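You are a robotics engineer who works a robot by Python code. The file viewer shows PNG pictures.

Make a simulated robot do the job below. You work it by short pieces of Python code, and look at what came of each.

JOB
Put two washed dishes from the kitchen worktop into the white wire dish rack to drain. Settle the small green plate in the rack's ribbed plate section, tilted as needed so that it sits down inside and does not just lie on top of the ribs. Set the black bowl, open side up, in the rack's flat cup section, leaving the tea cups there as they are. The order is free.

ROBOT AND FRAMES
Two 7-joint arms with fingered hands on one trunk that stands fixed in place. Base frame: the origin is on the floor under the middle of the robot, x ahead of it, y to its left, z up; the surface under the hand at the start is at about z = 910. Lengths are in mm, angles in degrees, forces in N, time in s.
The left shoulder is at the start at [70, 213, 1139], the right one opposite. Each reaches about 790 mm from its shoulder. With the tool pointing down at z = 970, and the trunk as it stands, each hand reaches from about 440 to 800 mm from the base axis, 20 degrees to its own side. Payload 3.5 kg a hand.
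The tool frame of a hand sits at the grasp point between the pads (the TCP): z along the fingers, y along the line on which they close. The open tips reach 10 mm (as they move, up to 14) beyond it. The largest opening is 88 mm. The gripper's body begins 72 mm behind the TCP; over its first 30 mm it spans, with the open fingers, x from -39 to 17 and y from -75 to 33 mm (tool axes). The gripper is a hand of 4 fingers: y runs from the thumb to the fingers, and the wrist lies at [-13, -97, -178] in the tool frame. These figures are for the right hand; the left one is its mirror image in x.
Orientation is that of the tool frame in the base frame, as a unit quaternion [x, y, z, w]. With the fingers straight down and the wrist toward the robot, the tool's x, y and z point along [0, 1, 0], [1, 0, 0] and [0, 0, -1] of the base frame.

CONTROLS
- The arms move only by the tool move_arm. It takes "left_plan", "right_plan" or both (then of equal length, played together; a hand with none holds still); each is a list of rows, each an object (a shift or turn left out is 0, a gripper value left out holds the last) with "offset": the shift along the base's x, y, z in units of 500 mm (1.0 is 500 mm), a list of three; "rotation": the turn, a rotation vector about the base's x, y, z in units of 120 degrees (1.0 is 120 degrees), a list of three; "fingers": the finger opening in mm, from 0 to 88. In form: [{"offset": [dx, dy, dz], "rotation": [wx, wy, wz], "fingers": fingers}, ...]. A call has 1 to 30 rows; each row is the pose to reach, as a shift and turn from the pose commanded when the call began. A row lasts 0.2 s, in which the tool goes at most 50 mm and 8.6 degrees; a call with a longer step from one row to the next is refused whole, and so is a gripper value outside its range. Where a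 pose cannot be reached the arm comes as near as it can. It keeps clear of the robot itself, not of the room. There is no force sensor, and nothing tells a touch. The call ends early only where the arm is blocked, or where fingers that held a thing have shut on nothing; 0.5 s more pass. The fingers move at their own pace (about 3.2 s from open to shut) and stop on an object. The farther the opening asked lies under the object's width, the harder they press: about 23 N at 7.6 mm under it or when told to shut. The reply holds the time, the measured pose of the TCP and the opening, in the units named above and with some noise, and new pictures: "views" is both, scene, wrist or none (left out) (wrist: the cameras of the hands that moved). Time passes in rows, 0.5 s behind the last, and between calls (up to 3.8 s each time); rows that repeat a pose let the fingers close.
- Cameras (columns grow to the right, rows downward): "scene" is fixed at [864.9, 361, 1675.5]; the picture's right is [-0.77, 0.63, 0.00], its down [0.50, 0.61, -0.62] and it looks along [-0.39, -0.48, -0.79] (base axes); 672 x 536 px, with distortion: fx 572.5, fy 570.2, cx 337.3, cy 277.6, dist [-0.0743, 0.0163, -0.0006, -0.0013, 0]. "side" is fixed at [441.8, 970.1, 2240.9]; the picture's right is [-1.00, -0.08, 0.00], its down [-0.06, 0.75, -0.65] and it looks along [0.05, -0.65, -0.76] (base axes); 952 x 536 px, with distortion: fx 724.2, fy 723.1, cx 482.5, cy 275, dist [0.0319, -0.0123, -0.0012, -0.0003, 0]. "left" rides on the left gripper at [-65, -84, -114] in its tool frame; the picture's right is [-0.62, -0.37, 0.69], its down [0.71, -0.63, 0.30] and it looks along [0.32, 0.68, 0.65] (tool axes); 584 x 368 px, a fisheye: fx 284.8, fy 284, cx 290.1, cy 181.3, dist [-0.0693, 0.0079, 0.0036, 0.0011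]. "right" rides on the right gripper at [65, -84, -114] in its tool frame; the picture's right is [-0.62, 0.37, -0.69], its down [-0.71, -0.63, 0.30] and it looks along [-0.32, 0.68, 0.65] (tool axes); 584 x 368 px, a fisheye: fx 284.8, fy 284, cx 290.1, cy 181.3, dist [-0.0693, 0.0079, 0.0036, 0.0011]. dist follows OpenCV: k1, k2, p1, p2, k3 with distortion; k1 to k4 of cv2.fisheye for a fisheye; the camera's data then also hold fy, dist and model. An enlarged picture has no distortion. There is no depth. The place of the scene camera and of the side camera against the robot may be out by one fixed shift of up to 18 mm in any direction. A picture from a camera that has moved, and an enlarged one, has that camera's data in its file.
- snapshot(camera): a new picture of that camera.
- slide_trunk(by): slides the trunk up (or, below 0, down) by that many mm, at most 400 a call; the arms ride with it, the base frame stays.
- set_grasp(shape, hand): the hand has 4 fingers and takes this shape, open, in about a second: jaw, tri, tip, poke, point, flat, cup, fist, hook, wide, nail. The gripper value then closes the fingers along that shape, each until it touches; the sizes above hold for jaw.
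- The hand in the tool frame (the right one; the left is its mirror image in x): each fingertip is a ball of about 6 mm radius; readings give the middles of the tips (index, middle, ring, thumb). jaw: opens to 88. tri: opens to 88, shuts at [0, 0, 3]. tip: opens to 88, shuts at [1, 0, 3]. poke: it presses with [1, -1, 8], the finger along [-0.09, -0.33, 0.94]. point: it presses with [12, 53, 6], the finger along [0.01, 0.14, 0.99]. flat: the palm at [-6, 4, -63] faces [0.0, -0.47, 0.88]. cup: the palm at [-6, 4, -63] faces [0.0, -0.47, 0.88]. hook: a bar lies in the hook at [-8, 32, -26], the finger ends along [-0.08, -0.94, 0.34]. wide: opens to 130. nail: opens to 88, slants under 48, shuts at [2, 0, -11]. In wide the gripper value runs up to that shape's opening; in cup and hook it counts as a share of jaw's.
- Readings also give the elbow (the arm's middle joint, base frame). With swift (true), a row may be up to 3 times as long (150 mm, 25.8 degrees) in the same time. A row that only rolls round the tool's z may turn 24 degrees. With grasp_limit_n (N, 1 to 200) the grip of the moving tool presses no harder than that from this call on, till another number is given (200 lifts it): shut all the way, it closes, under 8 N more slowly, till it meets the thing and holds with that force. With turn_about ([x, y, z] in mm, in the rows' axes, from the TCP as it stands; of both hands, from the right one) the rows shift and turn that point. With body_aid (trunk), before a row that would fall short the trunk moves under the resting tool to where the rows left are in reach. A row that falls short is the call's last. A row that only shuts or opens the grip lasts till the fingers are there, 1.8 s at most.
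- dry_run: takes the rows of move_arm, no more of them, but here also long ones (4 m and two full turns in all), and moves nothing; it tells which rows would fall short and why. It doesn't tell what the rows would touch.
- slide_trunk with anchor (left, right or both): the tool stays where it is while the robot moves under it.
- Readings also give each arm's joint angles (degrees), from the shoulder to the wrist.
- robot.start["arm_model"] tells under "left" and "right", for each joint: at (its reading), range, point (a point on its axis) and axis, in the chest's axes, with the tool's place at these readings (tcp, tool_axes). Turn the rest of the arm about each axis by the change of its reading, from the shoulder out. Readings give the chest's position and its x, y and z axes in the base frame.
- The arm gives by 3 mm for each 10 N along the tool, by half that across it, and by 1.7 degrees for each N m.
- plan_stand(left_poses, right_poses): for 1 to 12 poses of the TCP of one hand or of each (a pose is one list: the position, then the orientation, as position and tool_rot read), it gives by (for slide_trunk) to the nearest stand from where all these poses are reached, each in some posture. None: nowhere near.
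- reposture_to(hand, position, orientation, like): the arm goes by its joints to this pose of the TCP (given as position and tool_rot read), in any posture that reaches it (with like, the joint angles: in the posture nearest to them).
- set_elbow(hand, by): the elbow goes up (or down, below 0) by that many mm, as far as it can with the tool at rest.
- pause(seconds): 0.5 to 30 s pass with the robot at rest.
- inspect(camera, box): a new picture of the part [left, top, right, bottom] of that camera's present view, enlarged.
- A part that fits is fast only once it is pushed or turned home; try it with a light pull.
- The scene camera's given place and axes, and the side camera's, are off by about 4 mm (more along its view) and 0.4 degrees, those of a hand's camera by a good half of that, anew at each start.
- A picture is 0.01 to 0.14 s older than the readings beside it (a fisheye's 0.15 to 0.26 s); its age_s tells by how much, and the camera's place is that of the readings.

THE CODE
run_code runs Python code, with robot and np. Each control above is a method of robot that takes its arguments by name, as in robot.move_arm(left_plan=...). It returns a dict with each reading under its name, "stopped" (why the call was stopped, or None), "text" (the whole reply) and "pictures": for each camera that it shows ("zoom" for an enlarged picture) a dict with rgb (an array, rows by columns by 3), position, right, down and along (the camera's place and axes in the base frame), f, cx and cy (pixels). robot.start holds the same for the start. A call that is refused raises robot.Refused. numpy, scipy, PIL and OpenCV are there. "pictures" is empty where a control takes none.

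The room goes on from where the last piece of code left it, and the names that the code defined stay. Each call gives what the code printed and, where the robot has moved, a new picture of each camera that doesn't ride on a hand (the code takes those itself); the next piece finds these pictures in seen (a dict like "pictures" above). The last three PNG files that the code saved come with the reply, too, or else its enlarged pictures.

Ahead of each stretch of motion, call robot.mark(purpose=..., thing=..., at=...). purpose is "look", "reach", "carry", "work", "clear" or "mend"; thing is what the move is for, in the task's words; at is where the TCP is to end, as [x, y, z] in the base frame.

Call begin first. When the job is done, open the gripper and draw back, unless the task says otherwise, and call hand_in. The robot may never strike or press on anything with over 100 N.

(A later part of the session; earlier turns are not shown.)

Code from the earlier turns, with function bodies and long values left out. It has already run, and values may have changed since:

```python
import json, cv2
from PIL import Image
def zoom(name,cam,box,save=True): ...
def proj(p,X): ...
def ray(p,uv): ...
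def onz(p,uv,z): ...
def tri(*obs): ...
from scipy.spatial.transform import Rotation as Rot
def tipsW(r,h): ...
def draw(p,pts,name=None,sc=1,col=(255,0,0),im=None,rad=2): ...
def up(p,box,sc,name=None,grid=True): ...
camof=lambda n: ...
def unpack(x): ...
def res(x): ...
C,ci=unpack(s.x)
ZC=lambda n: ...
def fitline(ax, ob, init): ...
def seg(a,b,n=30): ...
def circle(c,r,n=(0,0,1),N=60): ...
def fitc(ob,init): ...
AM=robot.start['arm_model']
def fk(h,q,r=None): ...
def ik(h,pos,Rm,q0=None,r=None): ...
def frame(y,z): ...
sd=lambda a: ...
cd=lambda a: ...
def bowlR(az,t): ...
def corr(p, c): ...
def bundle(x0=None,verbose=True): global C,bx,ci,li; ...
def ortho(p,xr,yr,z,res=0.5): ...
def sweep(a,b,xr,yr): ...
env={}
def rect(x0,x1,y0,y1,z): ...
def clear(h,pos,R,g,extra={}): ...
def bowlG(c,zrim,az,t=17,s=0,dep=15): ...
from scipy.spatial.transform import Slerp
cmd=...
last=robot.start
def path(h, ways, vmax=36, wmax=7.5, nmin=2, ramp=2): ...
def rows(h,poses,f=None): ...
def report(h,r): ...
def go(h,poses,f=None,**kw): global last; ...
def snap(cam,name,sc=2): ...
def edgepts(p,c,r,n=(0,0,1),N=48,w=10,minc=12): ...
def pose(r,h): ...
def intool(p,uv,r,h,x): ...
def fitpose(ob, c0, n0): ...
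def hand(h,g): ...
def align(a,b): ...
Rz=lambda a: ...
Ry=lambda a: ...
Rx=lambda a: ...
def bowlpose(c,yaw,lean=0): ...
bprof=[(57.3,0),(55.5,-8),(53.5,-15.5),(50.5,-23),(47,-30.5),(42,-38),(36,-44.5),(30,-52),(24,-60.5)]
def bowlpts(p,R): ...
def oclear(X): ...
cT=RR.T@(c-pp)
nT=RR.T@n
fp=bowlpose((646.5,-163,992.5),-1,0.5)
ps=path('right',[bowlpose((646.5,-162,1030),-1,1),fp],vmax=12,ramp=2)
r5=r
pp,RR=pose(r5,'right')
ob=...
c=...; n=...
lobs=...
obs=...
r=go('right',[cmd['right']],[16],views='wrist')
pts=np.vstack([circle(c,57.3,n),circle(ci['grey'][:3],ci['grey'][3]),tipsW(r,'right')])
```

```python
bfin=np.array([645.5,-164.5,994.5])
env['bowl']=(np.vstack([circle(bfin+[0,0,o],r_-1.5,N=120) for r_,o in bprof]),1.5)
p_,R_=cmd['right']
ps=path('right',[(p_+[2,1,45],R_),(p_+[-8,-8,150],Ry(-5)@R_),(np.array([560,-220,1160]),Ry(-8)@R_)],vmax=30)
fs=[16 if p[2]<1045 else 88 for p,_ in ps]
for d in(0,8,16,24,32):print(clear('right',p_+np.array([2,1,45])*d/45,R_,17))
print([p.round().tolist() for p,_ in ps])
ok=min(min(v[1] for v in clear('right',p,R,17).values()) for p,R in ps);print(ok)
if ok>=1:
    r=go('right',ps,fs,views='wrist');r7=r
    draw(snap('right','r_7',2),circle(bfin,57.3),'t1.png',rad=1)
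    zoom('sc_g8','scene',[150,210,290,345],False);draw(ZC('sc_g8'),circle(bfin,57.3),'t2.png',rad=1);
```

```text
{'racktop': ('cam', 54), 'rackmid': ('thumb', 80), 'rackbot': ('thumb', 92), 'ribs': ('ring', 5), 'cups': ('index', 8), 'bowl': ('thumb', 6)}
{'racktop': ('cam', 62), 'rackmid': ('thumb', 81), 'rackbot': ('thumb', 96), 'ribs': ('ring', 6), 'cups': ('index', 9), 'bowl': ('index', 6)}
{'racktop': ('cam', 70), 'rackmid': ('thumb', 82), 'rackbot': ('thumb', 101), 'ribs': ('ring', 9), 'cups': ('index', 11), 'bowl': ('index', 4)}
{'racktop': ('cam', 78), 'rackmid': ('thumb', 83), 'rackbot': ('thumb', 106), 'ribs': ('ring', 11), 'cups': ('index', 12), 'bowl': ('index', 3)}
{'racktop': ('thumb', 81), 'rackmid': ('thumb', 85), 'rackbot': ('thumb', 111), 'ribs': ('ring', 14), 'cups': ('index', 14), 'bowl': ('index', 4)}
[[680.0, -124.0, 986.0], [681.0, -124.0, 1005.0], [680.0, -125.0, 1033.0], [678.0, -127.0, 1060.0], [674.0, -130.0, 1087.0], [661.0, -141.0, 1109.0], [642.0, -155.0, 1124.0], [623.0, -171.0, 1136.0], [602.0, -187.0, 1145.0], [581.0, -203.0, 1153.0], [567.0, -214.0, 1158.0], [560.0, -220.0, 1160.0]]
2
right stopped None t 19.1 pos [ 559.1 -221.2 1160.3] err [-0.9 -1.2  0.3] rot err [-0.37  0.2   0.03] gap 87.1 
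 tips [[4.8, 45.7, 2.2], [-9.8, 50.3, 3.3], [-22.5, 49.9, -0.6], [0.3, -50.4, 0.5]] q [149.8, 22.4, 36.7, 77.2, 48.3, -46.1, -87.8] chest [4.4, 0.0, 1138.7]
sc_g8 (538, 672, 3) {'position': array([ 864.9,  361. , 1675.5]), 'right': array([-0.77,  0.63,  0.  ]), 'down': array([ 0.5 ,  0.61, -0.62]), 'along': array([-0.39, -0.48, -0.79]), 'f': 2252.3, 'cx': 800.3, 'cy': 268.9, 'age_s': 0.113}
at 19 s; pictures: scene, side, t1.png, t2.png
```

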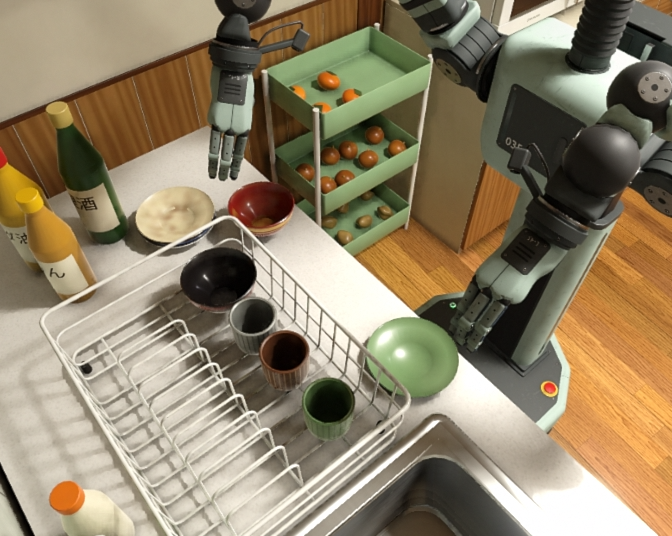

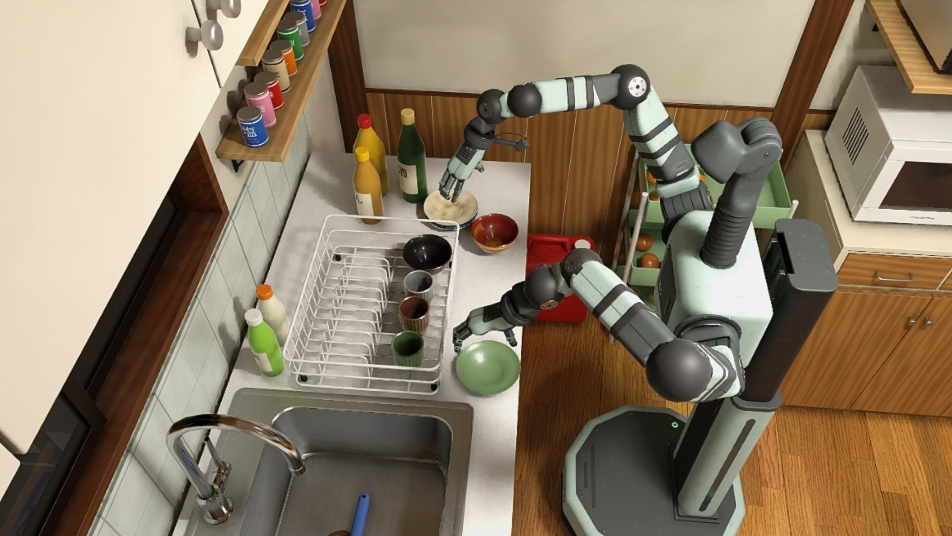

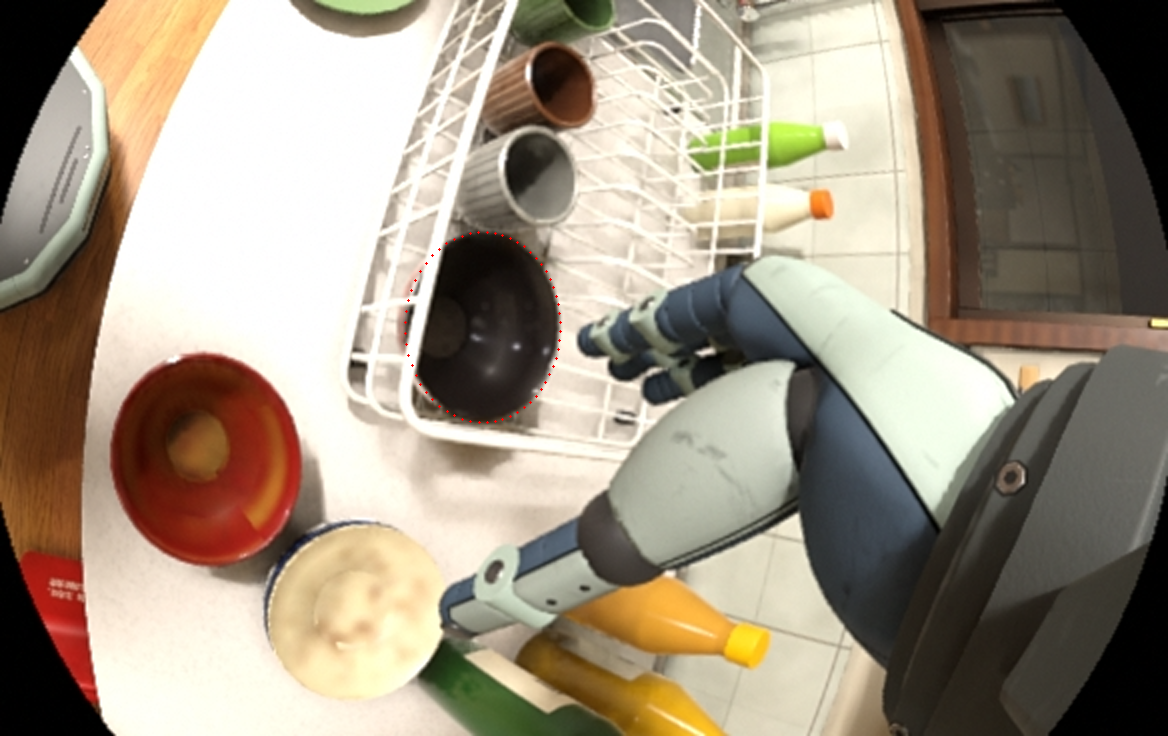

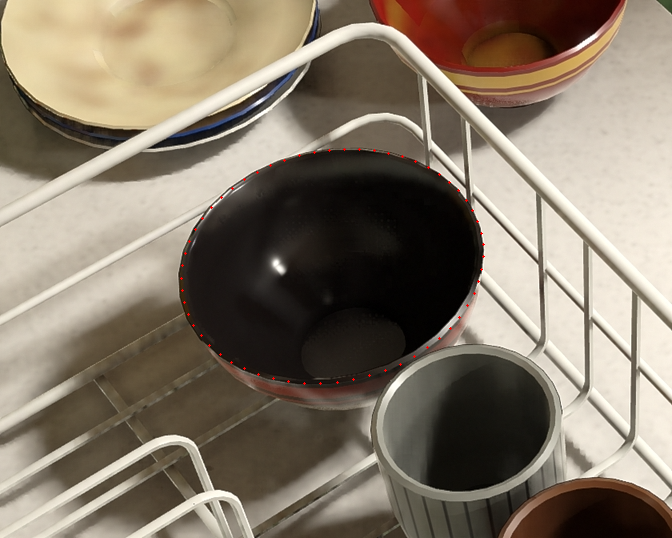

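```python
pc=ci['plate'][:3].copy()
def plateG(th,psi,az=0,dep=10,z=923.5):
    # psi: heading of the fingers; az: where on the rim (heading of the inward radial)
    R=Rz(psi)@frame((sd(th),0,cd(th)),(cd(th),0,-sd(th)))
    pinch=np.r_[pc[:2]-(69.6-dep)*np.array([cd(az),sd(az)]),z]
    return pinch-R@np.array([0,0,3.]),R
print(last['left_joint angles'],last['left_position'])
def ikpath(h,ps,q=None):
    q=np.array(last[h+'_joint angles'] if q is None else q);o=[]
    for p,R in ps:
        q,e=ik(h,p,R,q,last);o.append((q,e,fk(h,q,last)[2][3].round()))
    return o
for th in(25,35):
  for psi in(0,-15,-30):
    g=plateG(th,psi,psi)
    pre=(g[0]-g[1][:,2]*35,g[1])
    ps=path('left',[(pre[0]+[-25,10,70],g[1]),pre])+[g]
    print(th,psi,len(ps),ikpath('left',ps)[-1]);print(robot.dry_run(left_plan=rows('left',ps))['text'])
```

```text
[155.2, 36.5, 56.2, 111.4, 67.0, -15.0, -18.7] [483.8, 185.8, 1143.8]
25 0 13 (array([129.1, -22. ,  29.7, 138.2,  83. ,  57.3,  81. ]), np.float64(125.6), array([ 296.,   89., 1288.]))
left hand would fall short: row 5, 6, 7, 8, 9, 10, 11, 12, 13 (row 5: joint 4 at its end (1 is at the shoulder); short by 20.0 mm and 6.0 degrees; the last pose is in reach with the trunk moved by 100.0 mm; with body_aid the robot looks for a place from which the rows are in reach)
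left fingertips at the last pose, as now bent (base frame): [[441.0, 94.0, 969.0], [443.0, 108.0, 970.0], [440.0, 122.0, 971.0], [399.0, 99.0, 880.0]]
25 -15 13 (array([  30.1,   48.3,   78.1,  132.8,  -82.2,    7.6, -168.5]), np.float64(0.0), array([175., 414., 948.]))
left hand would fall short: row 5, 6, 7, 8, 9, 10, 11, 12, 13 (row 5: joint 4 at its end (1 is at the shoulder); short by 19.0 mm and 6.0 degrees; another posture of the arm reaches the last pose; with body_aid the robot looks for a place from which the rows are in reach)
left fingertips at the last pose, as now bent (base frame): [[441.0, 105.0, 969.0], [446.0, 118.0, 970.0], [447.0, 132.0, 971.0], [402.0, 121.0, 880.0]]
25 -30 13 (array([  64.7,   55.6,   41.3,  128. ,  -83. ,    4. , -141.8]), np.float64(0.0), array([ 227.,  446., 1041.]))
left hand would fall short: row 5, 6, 7, 8, 9, 10, 11, 12, 13 (row 5: joint 4 at its end (1 is at the shoulder); short by 13.0 mm and 5.0 degrees; another posture of the arm reaches the last pose; with body_aid the robot looks for a place from which the rows are in reach)
left fingertips at the last pose, as now bent (base frame): [[444.0, 115.0, 969.0], [452.0, 126.0, 970.0], [457.0, 140.0, 971.0], [410.0, 141.0, 880.0]]
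35 0 12 (array([129.5, -22. ,  32.1, 140.1,  83. ,  54.1,  81.8]), np.float64(95.1), array([ 294.,   88., 1290.]))
left hand would fall short: row 5, 6, 7, 8, 9, 10, 11, 12 (row 5: joint 4 at its end (1 is at the shoulder); short by 24.0 mm and 6.0 degrees; the last pose is in reach with the trunk moved by -550.0 mm; with body_aid the robot looks for a place from which the rows are in reach)
left fingertips at the last pose, as now bent (base frame): [[449.0, 94.0, 965.0], [450.0, 108.0, 965.0], [448.0, 122.0, 967.0], [391.0, 99.0, 884.0]]
35 -15 12 (array([  37.5,   50. ,   73.6,  139.6,  -83. ,   21.5, -171. ]), np.float64(3.0), array([193., 421., 966.]))
left hand would fall short: row 5, 6, 7, 8, 9, 10, 11, 12 (row 5: joint 4 at its end (1 is at the shoulder); short by 23.0 mm and 7.0 degrees; another posture of the arm reaches the last pose; with body_aid the robot looks for a place from which the rows are in reach)
left fingertips at the last pose, as now bent (base frame): [[449.0, 103.0, 965.0], [454.0, 116.0, 965.0], [455.0, 130.0, 967.0], [395.0, 123.0, 884.0]]
35 -30 12 (array([  81.6,   53.2,   25.5,  135. ,  -83. ,   15.8, -140.2]), np.float64(0.0), array([ 252.,  442., 1086.]))
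left hand would fall short: row 5, 6, 7, 8, 9, 10, 11, 12 (row 5: joint 4 at its end (1 is at the shoulder); short by 15.0 mm and 5.0 degrees; another posture of the arm reaches the last pose; with body_aid the robot looks for a place from which the rows are in reach)
left fingertips at the last pose, as now bent (base frame): [[451.0, 111.0, 965.0], [459.0, 122.0, 965.0], [464.0, 136.0, 967.0], [404.0, 144.0, 884.0]]
at 19 s; pictures: scene, side
```

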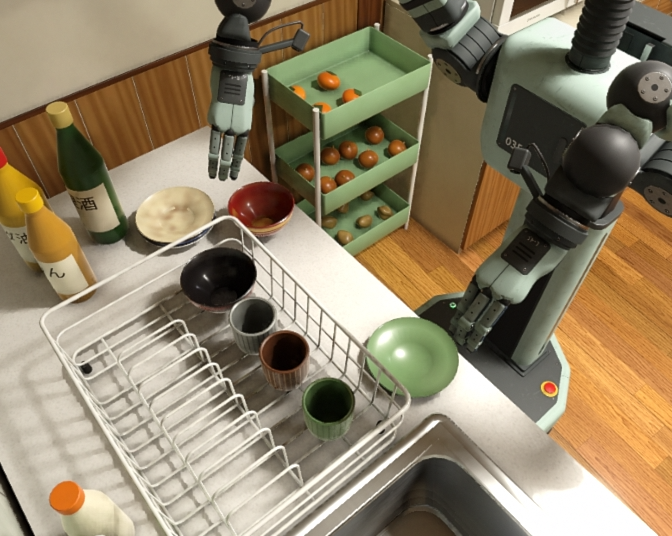

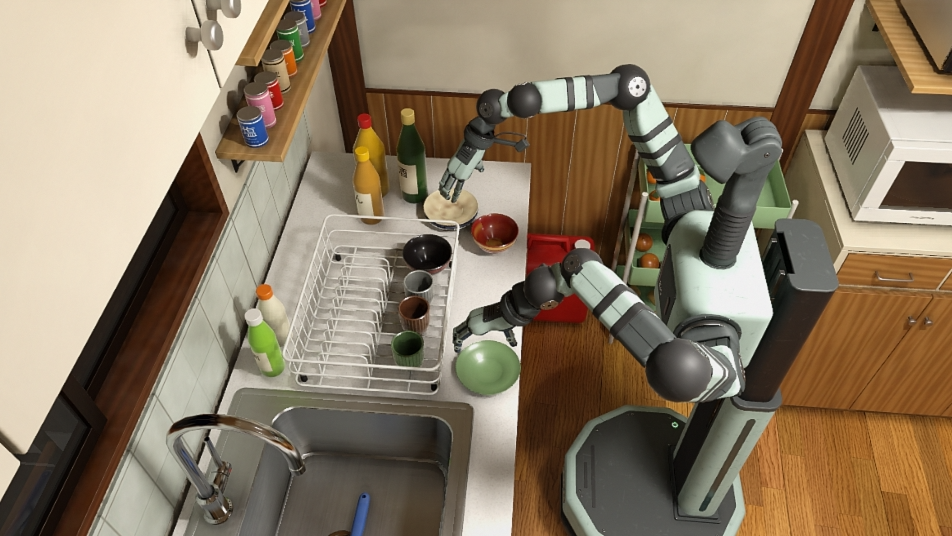

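```python
def mkfk(h):
    m=AM[h];A=np.array(m['axis']);A/=np.linalg.norm(A,axis=1)[:,None];Pn=np.array(m['point']);at=np.array(m['at']);T=np.array(m['tcp']);TA=np.array(m['tool_axes']).T
    K=np.array([[[0,-a[2],a[1]],[a[2],0,-a[0]],[-a[1],a[0],0]] for a in A]);K2=K@K;I=np.eye(3)
    def f(q):
        R=I;t=np.zeros(3);pts=np.zeros((7,3));ax=np.zeros((7,3));d=np.radians(q-at);s=np.sin(d);c=1-np.cos(d)
        for i in range(7):
            pts[i]=R@Pn[i]+t;ax[i]=R@A[i];Ri=I+s[i]*K[i]+c[i]*K2[i];t=t+R@(Pn[i]-Ri@Pn[i]);R=R@Ri
        return R@T+t,R@TA,pts,ax
    return f
FK={h:mkfk(h) for h in['left','right']}
lo,hi=np.array(AM['left']['range']).T
def ik2(h,pos,Rm,q,dz=0,it=60,center=0.0):
    base=np.array([4,0,1137+dz]);q=np.array(q,float)
    for k in range(it):
        p,R,pts,ax=FK[h](q);e=np.r_[pos-base-p,200*cv2.Rodrigues(Rm@R.T)[0].ravel()]
        J=np.vstack([np.cross(ax,p-pts).T,200*ax.T])*np.pi/180
        u=(q-(lo+hi)/2)/((hi-lo)/2);w=np.clip(1-u**8,0.01,1)
        Ji=(J*w).T@np.linalg.inv((J*w)@J.T+0.02*np.eye(6));dq=Ji@e
        if center and k<it-8:
            g=np.exp(-(q-lo)/15)-np.exp(-(hi-q)/15);dq+=(np.eye(7)-Ji@J)@(w*g)*center
        elif np.linalg.norm(e)<.05:break
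        q=np.clip(q+dq*min(1,20/max(np.abs(dq).max(),1e-9)),lo,hi)
    return q,np.linalg.norm(e),pts[3]+base
marg=lambda q:min((q-lo).min(),(hi-q).min())
rng=np.random.default_rng(0)
def allik(h,pos,R,dz,N=14):
    S=[]
    for i in range(N):
        q,e,el=ik2(h,pos,R,rng.uniform(lo,hi)*[1,.6,.6,1,.5,.5,1],dz,70,15)
        if e<1:S.append((marg(q),q,el))
    S.sort(key=lambda s:-s[0]);O=[]
    for s_ in S:
        if all(np.abs(s_[1]-o[1]).max()>60 for o in O):O.append(s_)
    return O
for h,psis in[('left',(0,-20,-40,-60)),('right',(0,20,40))]:
  for dz in(0,130):
    for psi in psis:
        g=plateG(30,psi,psi);print(h,dz,psi,[(round(m),q.round().astype(int).tolist(),el.round().astype(int).tolist()) for m,q,el in allik(h,*g,dz)[:3]])
```

```text
left 0 0 [(9, [-10, 21, 124, 135, -59, 7, 162], [40, 295, 854])]
left 0 -20 [(7, [14, 56, 103, 137, -60, 12, -163], [125, 441, 955])]
left 0 -40 [(17, [62, 71, 59, 127, -53, -3, -129], [172, 483, 1067]), (7, [163, 127, -16, 128, -4, -7, -138], [45, 444, 953])]
left 0 -60 [(34, [80, 69, 48, 110, -47, -27, -107], [194, 480, 1097])]
left 130 0 [(2, [-3, 24, 112, 105, -71, -4, -170], [68, 311, 987])]
left 130 -20 [(22, [7, 45, 104, 108, -60, -6, -150], [105, 403, 1042]), (4, [166, 143, -45, 111, -36, -12, -159], [32, 374, 1022])]
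left 130 -40 [(37, [19, 57, 98, 101, -47, -20, -131], [136, 444, 1093]), (2, [168, 136, -29, 104, -7, -26, -148], [48, 406, 1043])]
left 130 -60 [(40, [38, 56, 84, 85, -44, -40, -113], [186, 442, 1118])]
right 0 0 [(7, [-8, -16, 115, 104, -59, -8, 151], [44, -104, 863])]
right 0 20 [(9, [-4, 3, 120, 120, -40, 11, 163], [64, -205, 841]), (0, [95, -7, 47, 121, 27, 115, -22], [363, -158, 1142])]
right 0 40 [(19, [45, 33, 79, 122, -55, 22, -153], [253, -349, 947])]
right 130 0 [(3, [-16, -20, 132, 80, -43, -28, 166], [17, -94, 1001])]
right 130 20 [(7, [15, 11, 91, 90, -68, 4, -165], [151, -241, 983]), (0, [76, -17, 31, 96, 34, 115, -3], [335, -111, 1177])]
right 130 40 [(27, [30, 27, 82, 96, -54, 1, -145], [208, -321, 1027])]
at 19 s; pictures: none, as the robot has not moved
```

```python
def plateG(th,az,de,dep=10,z=923.5):
    R=Rz(az)@frame((sd(th),0,cd(th)),(cd(th),0,-sd(th)))@Ry(-de)
    pinch=np.r_[pc[:2]-(69.6-dep)*np.array([cd(az),sd(az)]),z]
    return pinch-R@np.array([0,0,3.]),R
def plateP(cT,nT,c,phi,lean=5):
    # plate centre c, normal +y leaning up; phi: angle of the grasp point from the top toward the robot
    uT=np.array([0,0,3.])-cT;uT-=nT*(uT@nT);uT/=np.linalg.norm(uT)
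    n=Rx(lean)@np.array([0,1.,0]);u=Rx(lean)@np.array([-sd(phi),0,cd(phi)])
    R=np.c_[n,u,np.cross(n,u)]@np.c_[nT,uT,np.cross(nT,uT)].T
    return np.array(c)-R@cT,R
for az,de in[(-20,20),(-30,15),(-25,25),(-35,20)]:
    g=plateG(28,az,de);c_=g[1].T@(pc-g[0]);n_=g[1].T@[0,0,1.]
    print(az,de,g[1][:,2],[(round(m),q.round().astype(int).tolist()) for m,q,el in allik('left',*g,0)[:1]])
    for phi in(25,35):
        pp_=plateP(c_,n_,(781,110,1004),phi);print('   ',phi,pp_[0].round(),[(round(m),q.round().astype(int).tolist()) for m,q,el in allik('left',*pp_,0,6)[:2]],clear('left',*pp_,14))
    pre=(g[0]-g[1][:,2]*35,g[1])
    for via,fr in [([430,190,1040],.6),([450,220,1000],.5)]:
        Rv=Rz(az-de)@Slerp([0,1],Rot.from_matrix([cmd['left'][1],Rz(de-az)@g[1]]))(fr).as_matrix()
        ps=path('left',[(via,Rv),pre])+[g]
        print('   ',via,len(ps),robot.dry_run(left_plan=rows('left',ps))['text'].split('\n')[0])
```

```text
-20 20 [ 0.66 -0.61 -0.44] [(16, [44, 67, 74, 128, -57, -2, -128])]
    25 [ 754.  100. 1059.] [(10, [117, -13, 21, 40, 43, -28, 80])] {'racktop': ('mid', 36), 'rackmid': ('ring', 70), 'rackbot': ('ring', 118), 'ribs': ('ring', 23), 'cups': ('ring', 52), 'bowl': ('wrist', 216)}
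    35 [ 745.  100. 1054.] [(25, [112, 3, 60, 54, 59, 15, 64])] {'racktop': ('mid', 32), 'rackmid': ('ring', 60), 'rackbot': ('ring', 108), 'ribs': ('ring', 16), 'cups': ('ring', 40), 'bowl': ('wrist', 204)}
    [430, 190, 1040] 13 left hand would fall short: row 7, 8, 9, 10, 11, 12, 13 (row 7: joint 4 at its end (1 is at the shoulder); short by 23.0 mm and 7.0 degrees; another posture of the arm reaches the last pose; with body_aid the robot looks for a place from which the rows are in reach)
    [450, 220, 1000] 13 every row is in reach
-30 15 [ 0.61 -0.65 -0.45] [(19, [59, 69, 61, 125, -55, -7, -121])]
    25 [ 754.  100. 1059.] [(7, [95, -4, 140, 16, 50, 66, -14]), (6, [117, -17, 4, 38, 27, -42, 92])] {'racktop': ('mid', 37), 'rackmid': ('ring', 72), 'rackbot': ('ring', 120), 'ribs': ('ring', 25), 'cups': ('ring', 55), 'bowl': ('thumb', 219)}
    35 [ 745.  100. 1054.] [(22, [115, -1, 51, 49, 58, 2, 63])] {'racktop': ('mid', 32), 'rackmid': ('ring', 62), 'rackbot': ('ring', 110), 'ribs': ('ring', 17), 'cups': ('ring', 43), 'bowl': ('wrist', 210)}
    [430, 190, 1040] 14 every row is in reach
    [450, 220, 1000] 14 every row is in reach
-25 25 [ 0.55 -0.72 -0.43] [(22, [57, 69, 63, 122, -54, -11, -114])]
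    25 [ 754.   99. 1059.] [(17, [111, -6, 54, 35, 62, 0, 59])] {'racktop': ('mid', 35), 'rackmid': ('ring', 68), 'rackbot': ('ring', 116), 'ribs': ('ring', 22), 'cups': ('ring', 49), 'bowl': ('wrist', 209)}
    35 [ 744.  100. 1053.] [(25, [116, 2, 49, 61, 54, 14, 77]), (16, [77, 11, 131, 62, 49, 73, 8])] {'racktop': ('palm', 30), 'rackmid': ('ring', 58), 'rackbot': ('ring', 105), 'ribs': ('ring', 15), 'cups': ('ring', 36), 'bowl': ('wrist', 198)}
    [430, 190, 1040] 14 every row is in reach
    [450, 220, 1000] 14 every row is in reach
-35 20 [ 0.48 -0.76 -0.44] [(26, [69, 69, 54, 118, -53, -17, -109])]
    25 [ 754.  100. 1059.] [(10, [117, -13, 22, 40, 44, -28, 79]), (3, [104, -19, -86, 12, -62, -21, -169])] {'racktop': ('mid', 36), 'rackmid': ('ring', 70), 'rackbot': ('ring', 118), 'ribs': ('ring', 23), 'cups': ('ring', 52), 'bowl': ('wrist', 216)}
    35 [ 745.  100. 1054.] [(20, [119, -3, 38, 59, 49, 1, 79]), (18, [91, 10, 113, 51, 66, 55, 29])] {'racktop': ('mid', 32), 'rackmid': ('ring', 60), 'rackbot': ('ring', 108), 'ribs': ('ring', 16), 'cups': ('ring', 40), 'bowl': ('wrist', 204)}
    [430, 190, 1040] 14 every row is in reach
    [450, 220, 1000] 15 every row is in reach
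at 19 s; pictures: scene, side
```

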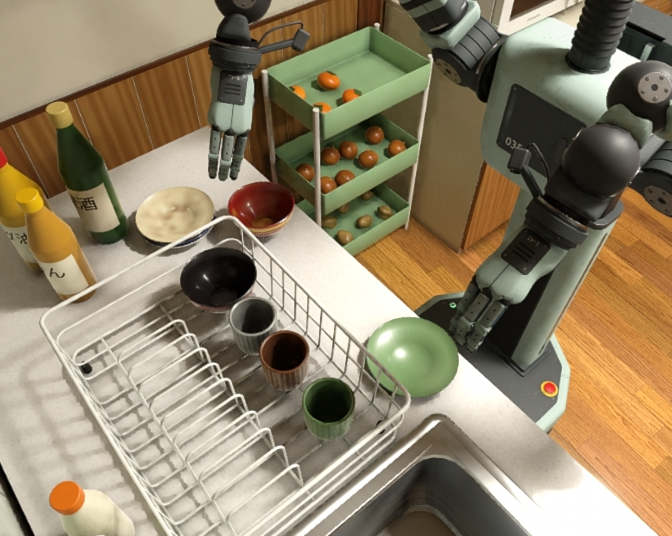

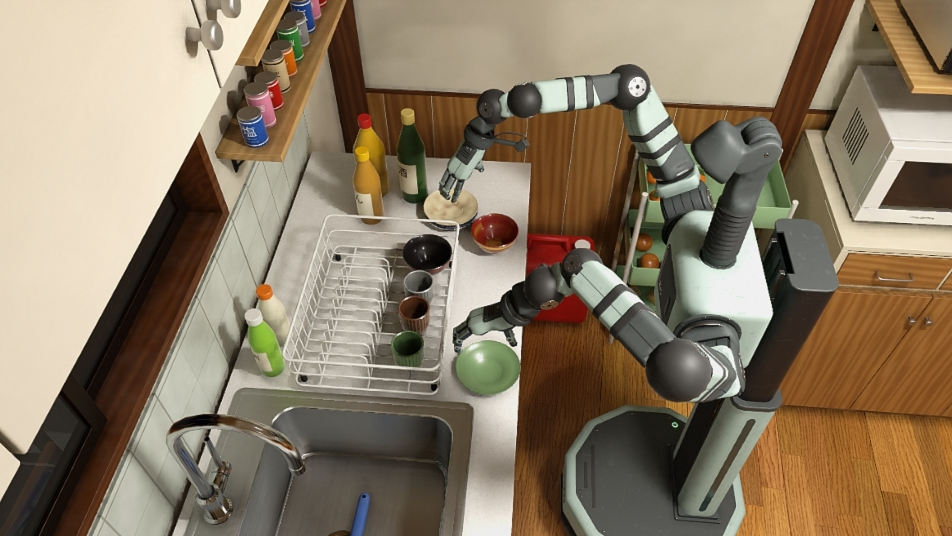

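```python
def cclear(h,pos,R,g):
    n,p,r=hand(h,g);W=pos+p@R.T
    d=np.hypot(np.maximum(412-W[:,0],0),np.maximum(W[:,2]-910,0))-r;i=d.argmin();return n[i],round(float(d[i]),1)
pprof=[(69.6,0),(69.6,-3),(60,-5.5),(60,-9.5),(50,-10),(50,-14),(40,-13.5),(40,-17.5),(30,-15.5),(33,-20.5)]
def platepts(c,n):return np.vstack([circle(np.array(c)+np.array(n)*o,r,n,120) for r,o in pprof])
az,de,th=-25,17,28
g=plateG(th,az,de);c_=g[1].T@(pc-g[0]);n_=g[1].T@[0,0,1.]
uin=np.array([cd(az),sd(az),0])
pre=(g[0]-uin*30+[0,0,17],g[1])
Rv=Rz(az-de)@Slerp([0,1],Rot.from_matrix([cmd['left'][1],Rz(de-az)@g[1]]))(.6).as_matrix()
for via in([410,200,1020],[425,200,1020],[440,210,1010]):
    ps=path('left',[(via,Rv),pre]);fs=np.maximum(26,88-5.5*np.arange(1,len(ps)+1))
    rest=[g,(g[0]+[0,0,60],g[1]),(g[0]+[40,0,200],Slerp([0,1],Rot.from_matrix([g[1],plateP(c_,n_,(781,110,1130),45)[1]]))(.5).as_matrix()),plateP(c_,n_,(700,110,1140),45),plateP(c_,n_,(781,100,1110),42),plateP(c_,n_,(781,110,990),38)]
    t=robot.dry_run(left_plan=rows('left',ps+rest))['text'];print(via,len(ps),t)
    if t.startswith('every'):break
for (p,R),f in zip(ps,np.r_[88,88,fs]):print(p.round(),f,cclear('left',p,R,f),{k:v for k,v in clear('left',p,R,f,{'plate':(platepts(pc,(0,0,1)),0)}).items() if v[1]<60})
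```

```text
[410, 200, 1020] 12 left hand would fall short: row 6, 7, 8, 9, 10, 11, 12, 13, 14, 15, 16 (row 6: joint 4 at its end (1 is at the shoulder); short by 9.0 mm and 3.0 degrees; another posture of the arm reaches the last pose; with body_aid the robot looks for a place from which the rows are in reach)
left fingertips at the last pose, as now bent (base frame): [[758.0, 144.0, 1027.0], [751.0, 144.0, 1015.0], [740.0, 144.0, 1006.0], [726.0, 54.0, 1052.0]]
[425, 200, 1020] 12 left hand would fall short: row 7, 8, 9, 10, 11, 12, 15, 16, 17, 18 (row 7: joint 4 at its end (1 is at the shoulder); short by 19.0 mm and 6.0 degrees; another posture of the arm reaches the last pose; with body_aid the robot looks for a place from which the rows are in reach)
left fingertips at the last pose, as now bent (base frame): [[758.0, 144.0, 1027.0], [751.0, 144.0, 1015.0], [740.0, 144.0, 1006.0], [726.0, 54.0, 1052.0]]
[440, 210, 1010] 12 left hand would fall short: row 15, 16, 17, 18 (row 15: joint 4 at its end (1 is at the shoulder); short by 107.0 mm and 41.0 degrees; another posture of the arm reaches the last pose; with body_aid the robot looks for a place from which the rows are in reach)
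left fingertips at the last pose, as now bent (base frame): [[758.0, 144.0, 1027.0], [751.0, 144.0, 1015.0], [740.0, 144.0, 1006.0], [726.0, 54.0, 1052.0]]
[ 482.  187. 1138.] 88.0 ('thumb', 217.3) {}
[ 478.  189. 1125.] 88.0 ('thumb', 201.8) {}
[ 471.  191. 1106.] 82.5 ('thumb', 178.8) {}
[ 464.  192. 1087.] 77.0 ('thumb', 155.7) {}
[ 457.  192. 1067.] 71.5 ('thumb', 132.7) {}
[ 449.  190. 1047.] 66.0 ('thumb', 109.8) {}
[ 441.  186. 1026.] 60.5 ('thumb', 87.1) {}
[ 432.  180. 1005.] 55.0 ('thumb', 64.6) {}
[422. 171. 984.] 49.5 ('thumb', 42.9) {'plate': ('thumb', 45)}
[412. 157. 962.] 44.0 ('thumb', 24.1) {'plate': ('thumb', 31)}
[404. 146. 949.] 38.5 ('thumb', 16.7) {'plate': ('thumb', 27)}
[401. 139. 942.] 33.0 ('thumb', 15.6) {'plate': ('ring', 23)}
at 19 s; pictures: scene, side
```

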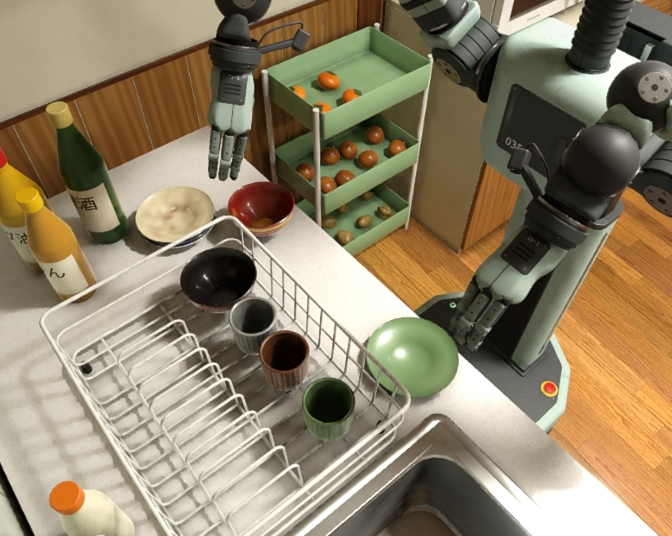

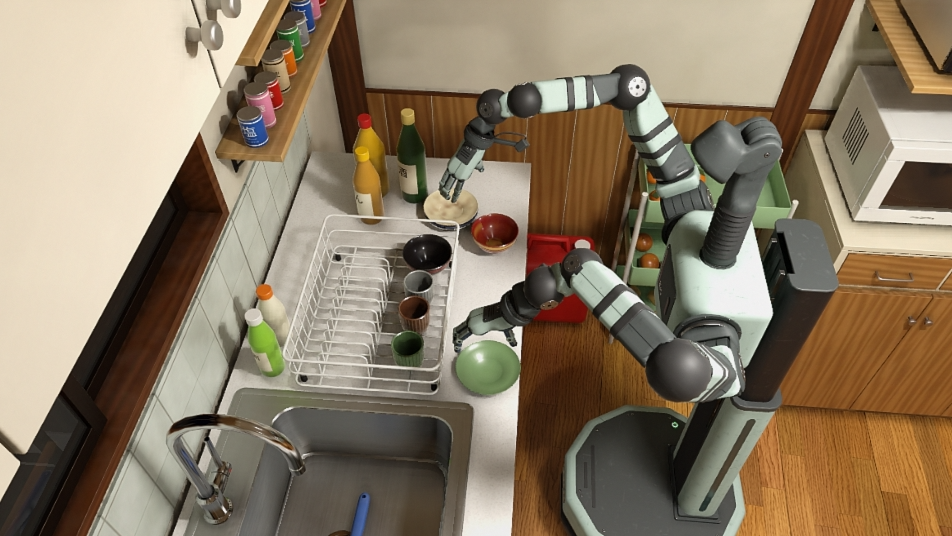

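```python
def track(h,ps,q):
    o=[]
    for p,R in ps:
        q,e,el=ik2(h,p,R,q,0,14,12);o.append((q,e,el))
    return o
def slerp(A,B,t):return Slerp([0,1],Rot.from_matrix([A,B]))(t).as_matrix()
q0=np.array(last['left_joint angles'])
shL=np.array([70,213,1138])
wr=lambda p,R:p+R@[13,-97,-178]
for via,fr,yw in [([440,200,1010],.45,-50),([445,190,1000],.5,-55),([430,190,1010],.35,-50)]:
    Rv=Rz(yw)@slerp(cmd['left'][1],Rz(de-az)@g[1],fr)
    ps=path('left',[(via,Rv),pre]);T=track('left',ps+[g],q0)
    print(via,len(ps),[round(marg(t[0])) for t in T],[round(np.linalg.norm(wr(*a)-shL)) for a in ps]);print(robot.dry_run(left_plan=rows('left',ps+[g]))['text'].split('\n')[0])
via,fr,yw=[440,200,1010],.45,-50
Rv=Rz(yw)@slerp(cmd['left'][1],Rz(de-az)@g[1],fr);psR=path('left',[(via,Rv),pre]);qg=track('left',psR+[g],q0)[-1][0]
save=cmd['left'];cmd['left']=g
hv=plateP(c_,n_,(781,102,1100),42)
tang=np.array([-sd(az),cd(az),0]);Rt=lambda a:Rot.from_rotvec(tang*np.radians(a)).as_matrix()
R1=Rz(-8)@Rt(22)@g[1]
ways=[(g[0]+[5,15,130],R1),(np.array([520,170,1210]),slerp(Rz(-8)@Rt(35)@g[1],hv[1],.35)),(hv[0]+[-40,0,80],Ry(-6)@hv[1]),hv]
pc_=path('left',ways,vmax=30);cmd['left']=save
T=track('left',pc_,qg)
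for (p,R),t in zip(pc_,T):print(p.round(),t[0].round(),round(t[1],1),round(np.linalg.norm(wr(p,R)-shL)),min(oclear(platepts(p+R@c_,R@n_)).values()),platepts(p+R@c_,R@n_)[:,2].min().round())
print(robot.dry_run(left_plan=rows('left',psR+[g]+pc_[1::2]+[hv,plateP(c_,n_,(781,110,990),38)]))['text'])
```

```text
[440, 200, 1010] 13 [16, 17, 20, 15, 10, 6, 4, 3, 3, 4, 7, 9, 11, 18] [359, 343, 320, 299, 281, 266, 256, 251, 252, 258, 268, 277, 282]
every row is in reach
[445, 190, 1000] 13 [16, 17, 20, 15, 11, 8, 6, 5, 5, 6, 8, 10, 11, 18] [359, 343, 322, 302, 286, 273, 264, 260, 260, 264, 272, 278, 282]
every row is in reach
[430, 190, 1010] 13 [16, 17, 20, 14, 9, 5, 3, 1, 2, 3, 6, 9, 11, 18] [359, 342, 319, 297, 278, 262, 251, 245, 246, 253, 266, 276, 282]
every row is in reach
[428. 128. 935.] [  66.   68.   53.  129.  -59.   -1. -123.] 0.0 301 26.7 917.0
[430. 130. 954.] [  71.   73.   55.  133.  -49.    2. -119.] 0.0 285 30.2 931.0
[432. 133. 984.] [  81.   80.   58.  138.  -35.    7. -110.] 0.0 267 27.5 953.0
[ 437.  137. 1013.] [ 90.  85.  62. 140. -19.  11. -98.] 0.0 257 19.6 976.0
[ 443.  141. 1042.] [ 98.  87.  68. 141.  -4.  12. -83.] 0.0 255 24.6 999.0
[ 450.  145. 1070.] [105.  86.  74. 140.   9.  12. -69.] 0.0 259 7.2 1022.0
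[ 460.  150. 1098.] [111.  84.  79. 138.  19.  12. -57.] 0.0 268 9.5 1044.0
[ 472.  154. 1125.] [115.  81.  83. 135.  27.  11. -45.] 0.0 279 28.7 1065.0
[ 488.  158. 1150.] [119.  77.  86. 132.  35.  12. -34.] 0.0 293 48.9 1085.0
[ 505.  160. 1171.] [121.  73.  87. 128.  40.  14. -24.] 0.0 306 65.5 1100.0
[ 523.  158. 1187.] [123.  68.  88. 125.  45.  17. -15.] 0.0 318 75.3 1111.0
[ 541.  155. 1198.] [124.  63.  87. 122.  49.  21.  -5.] 0.0 330 82.1 1118.0
[ 560.  150. 1207.] [126.  58.  86. 119.  52.  24.   4.] 0.0 342 86.2 1122.0
[ 578.  144. 1212.] [127.  52.  84. 115.  55.  27.  14.] 0.0 355 88.2 1124.0
[ 597.  136. 1216.] [128.  46.  82. 111.  58.  30.  24.] 0.0 370 89.0 1124.0
[ 616.  128. 1218.] [130.  40.  79. 106.  61.  31.  35.] 0.0 387 89.2 1122.0
[ 635.  120. 1218.] [131.  33.  75.  99.  63.  30.  44.] 0.0 406 89.0 1118.0
[ 656.  112. 1215.] [131.  26.  72.  92.  65.  27.  53.] 0.0 430 87.5 1111.0
[ 679.  104. 1207.] [131.  18.  68.  82.  65.  23.  59.] 0.0 457 84.5 1100.0
[ 703.   98. 1192.] [128.  11.  65.  71.  65.  18.  63.] 0.0 485 71.5 1081.0
[ 723.   94. 1170.] [125.   6.  62.  61.  63.  13.  64.] 0.0 507 48.1 1058.0
[ 734.   93. 1154.] [123.   3.  59.  57.  62.  10.  64.] 0.0 517 30.7 1040.0
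[ 739.   92. 1145.] [122.   2.  57.  55.  60.   9.  64.] 0.0 522 21.7 1030.0
every row is in reach
left fingertips at the last pose, as now bent (base frame): [[758.0, 144.0, 1027.0], [751.0, 144.0, 1015.0], [740.0, 144.0, 1006.0], [726.0, 54.0, 1052.0]]
at 19 s; pictures: scene, side
```

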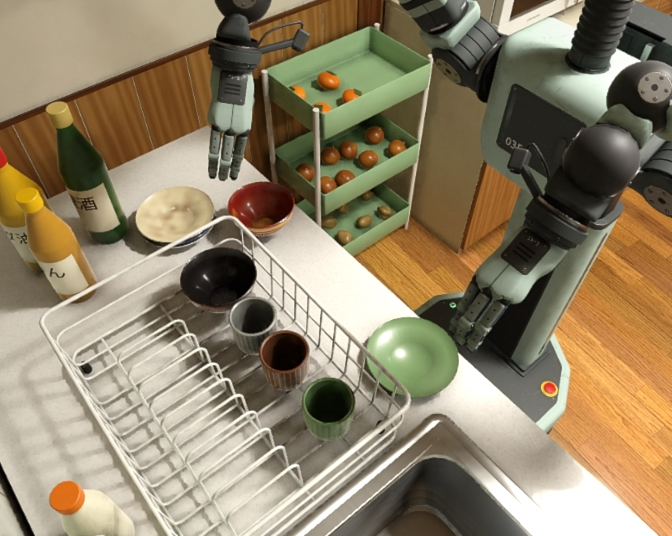

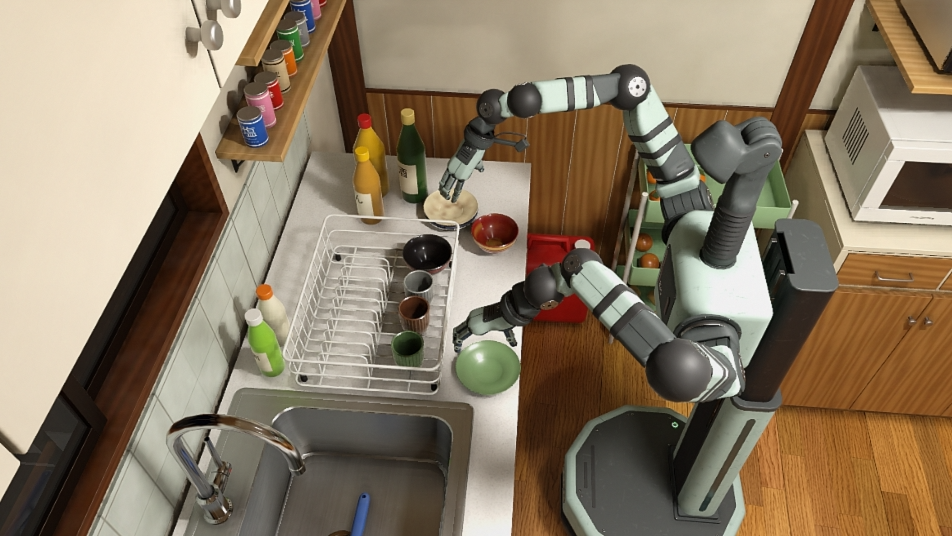

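```python
Rv=Rz(-55)@slerp(cmd['left'][1],Rz(de-az)@g[1],.5)
ps=path('left',[([443,200,1005],Rv),pre],vmax=24,wmax=6);fs=np.maximum(24,88-5*np.arange(1,len(ps)+1))
cl=[min(cclear('left',p,R,f)[1],min(v[1] for v in clear('left',p,R,f,{'plate':(platepts(pc,(0,0,1)),0)}).values())) for (p,R),f in zip(ps,np.r_[88,88,fs])]
t=robot.dry_run(left_plan=rows('left',ps))['text'];print(cl,t)
if t.startswith('every') and min(cl)>12:
    robot.mark(purpose='reach',thing='small green plate',at=g[0].round().tolist())
    r=go('left',ps,fs,views='wrist');r8=r
    pts=np.vstack([circle(pc,69.6),tipsW(r,'left'),seg((415,-100,910),(415,300,910),60)])
    draw(snap('left','l_8',3),pts,'t1.png',rad=1)
    zoom('l_z8','left',[200,120,400,300])
```

```text
[103, 98, 91, 86, 81, 78, 78, 81, 85, 69, 54, 40, 30, 20.8, 17.4, 16.2] every row is in reach
left fingertips at the last pose, as now bent (base frame): [[417.0, 124.0, 986.0], [427.0, 134.0, 984.0], [434.0, 146.0, 984.0], [378.0, 148.0, 898.0]]
left stopped None t 23.3 pos [399.1 138.7 941.6] err [-1.58 -0.33 -0.25] rot err [ 0.24 -0.07  0.21] gap 24.2 
 tips [[-5.9, 18.1, 2.7], [9.2, 18.2, 2.5], [22.9, 18.6, -0.6], [0.5, -18.9, 2.9]] q [79.9, 64.5, 26.8, 134.0, -74.4, -4.3, -127.9] chest [3.3, 1.0, 1138.0]
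l_z8 (584, 584, 3) {'position': array([249.6, 175.8, 930.3]), 'right': array([-0.1 , -0.83, -0.55]), 'down': array([ 0.38,  0.48, -0.79]), 'along': array([ 0.92, -0.29,  0.27]), 'f': 726.6, 'cx': 259.4, 'cy': 201.5, 'age_s': 0.23}
at 23 s; pictures: scene, side, t1.png, l_z8.png
```

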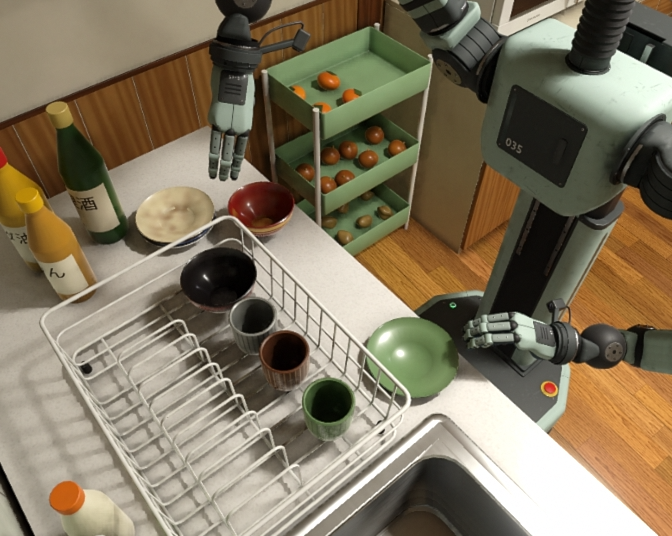

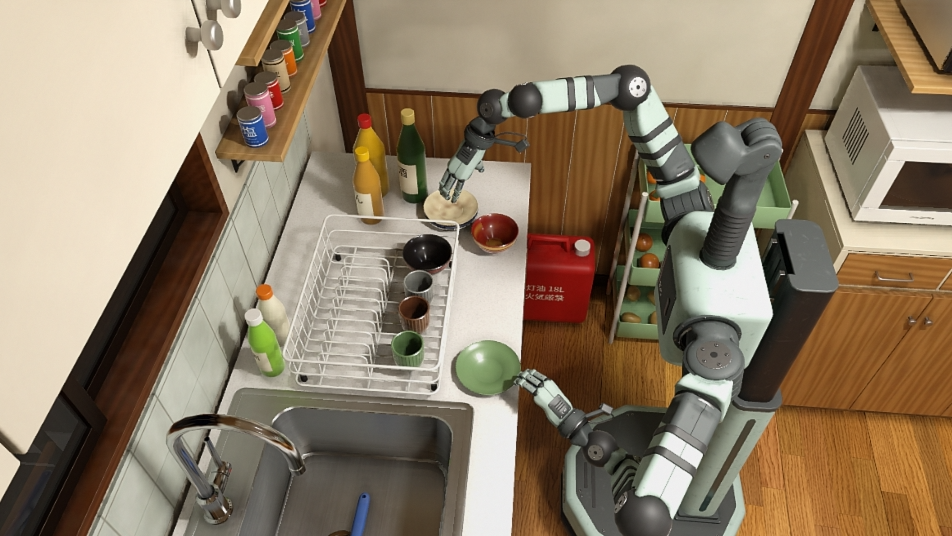

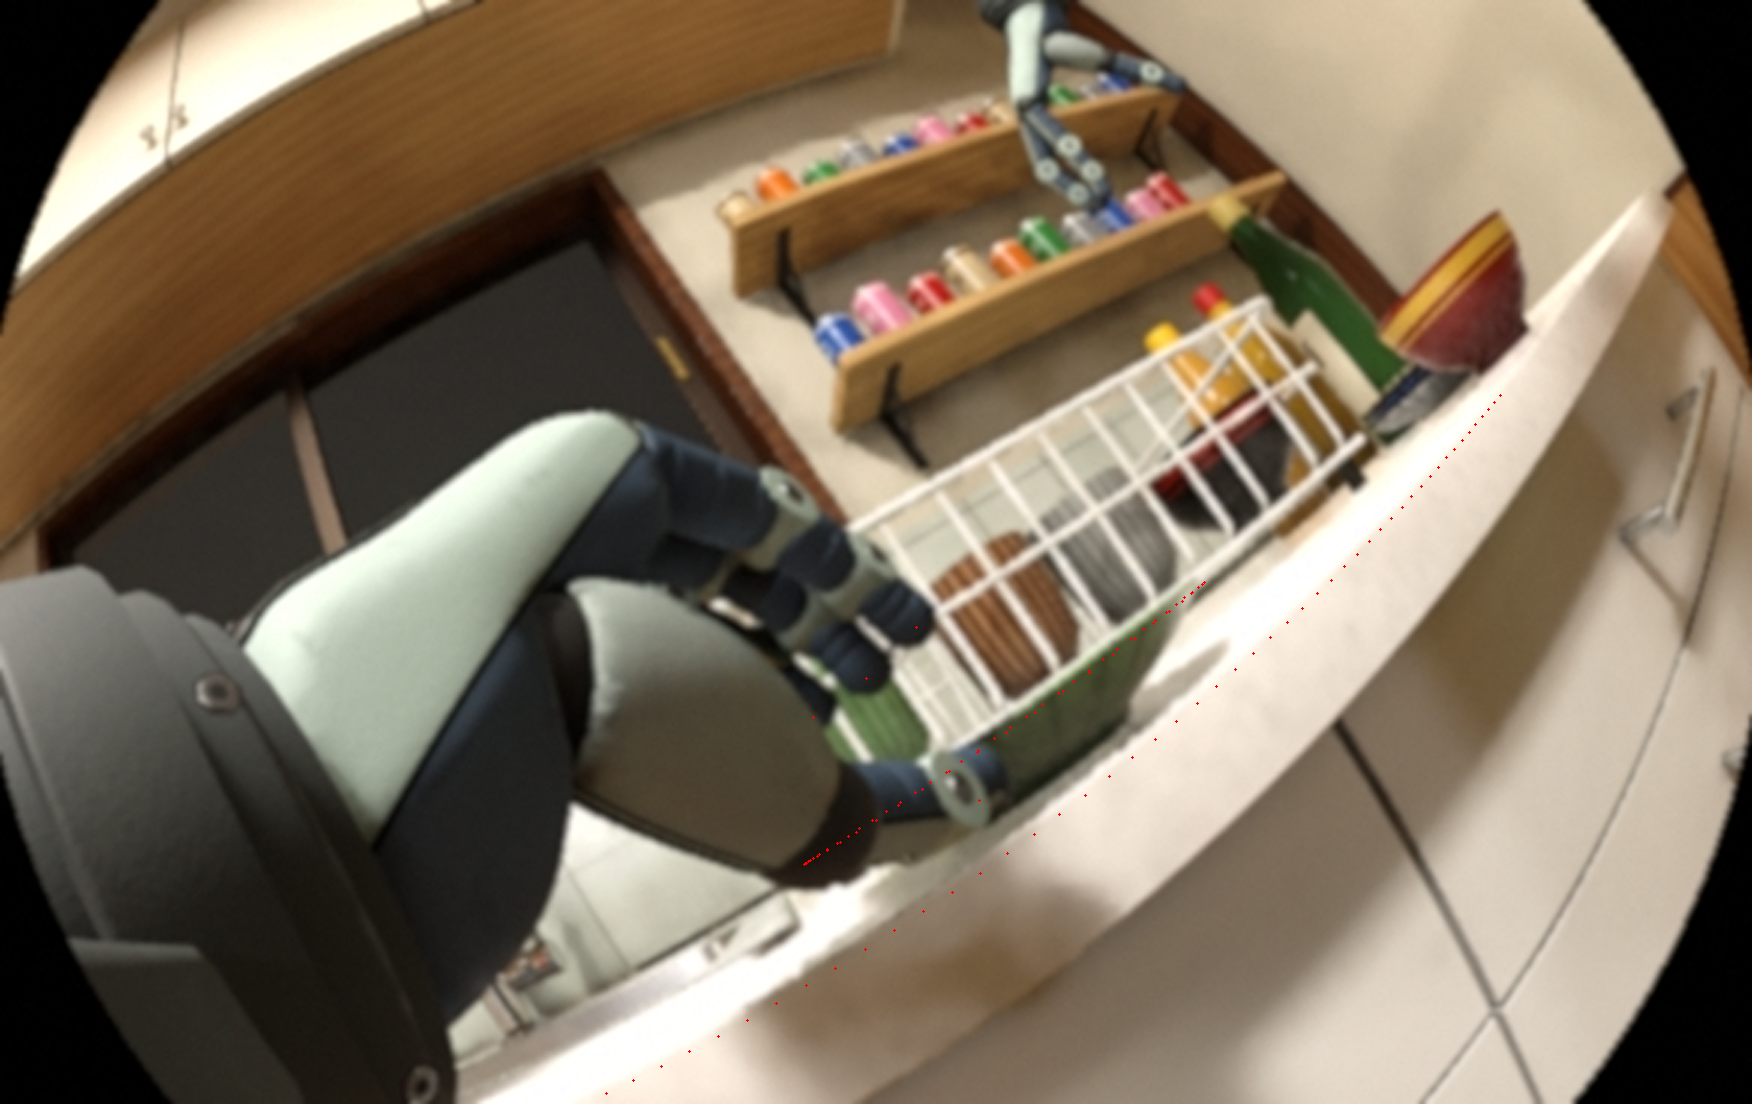

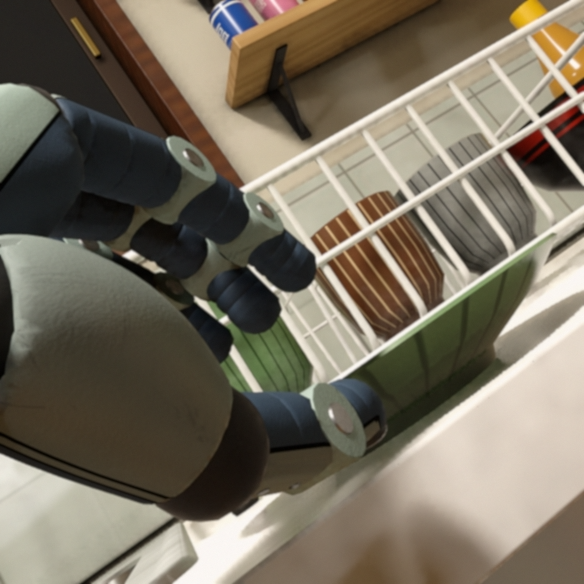

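```python
zoom('l_z9','left',[305,180,415,290],False)
p=ZC('l_z9')
v=pc-p['position'];v[2]=0;v/=np.linalg.norm(v);rt=np.array([v[1],-v[0],0])
def elev(p,c,rt,ur,zr,res=0.08):
    us=np.arange(ur[0],ur[1],res);zs=np.arange(zr[1],zr[0],-res);U,Zz=np.meshgrid(us,zs)
    X=np.r_[c[:2],0]+U.reshape(-1,1)*rt+Zz.reshape(-1,1)*[0,0,1];uv=proj(p,X).astype(np.float32)
    im=cv2.remap(p['rgb'],uv[:,0].reshape(U.shape),uv[:,1].reshape(U.shape),cv2.INTER_CUBIC)
    for u in range(int(ur[0]),int(ur[1]),5):
        for z in range(int(zr[0]),int(zr[1]),5):
            cv2.circle(im,(int((u-ur[0])/res),int((zr[1]-z)/res)),2,(255,0,0),-1)
        cv2.putText(im,str(u),(int((u-ur[0])/res)-8,14),0,.45,(0,0,255),1)
    for z in range(int(zr[0]),int(zr[1]),5):cv2.putText(im,str(z),(4,int((zr[1]-z)/res)),0,.45,(0,0,255),1)
    return im
Image.fromarray(elev(p,pc,rt,(-30,90),(890,950))).save('t1.png')
draw(p,np.vstack([tipsW(r8,'left'),circle(pc,69.6),seg((583,-100,930),(583,200,930),60)]),'t2.png',sc=2);print(tipsW(r8,'left'),p['position'])
zoom('sd_z9','side',[450,335,570,405],False);draw(ZC('sd_z9'),np.vstack([tipsW(r8,'left'),circle(pc,69.6)]),'t3.png');
```

```text
l_z9 (584, 584, 3) {'position': array([249.6, 175.8, 930.3]), 'right': array([-0.1 , -0.83, -0.55]), 'down': array([ 0.38,  0.48, -0.79]), 'along': array([ 0.92, -0.29,  0.27]), 'f': 1272.0, 'cx': -66.5, 'cy': 11.3, 'age_s': 0.23}
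[[404.79 128.92 957.15]
 [414.3  140.5  955.31]
 [421.17 152.76 955.23]
 [393.25 141.08 923.54]] [249.77 176.81 931.4 ]
sd_z9 (537, 952, 3) {'position': array([ 441.8,  970.1, 2240.9]), 'right': array([-1.  , -0.08,  0.  ]), 'down': array([-0.06,  0.75, -0.65]), 'along': array([ 0.05, -0.65, -0.76]), 'f': 5546.0, 'cx': 265.4, 'cy': -460.0, 'age_s': 0.116}
at 23 s; pictures: t1.png, t2.png, t3.png
```

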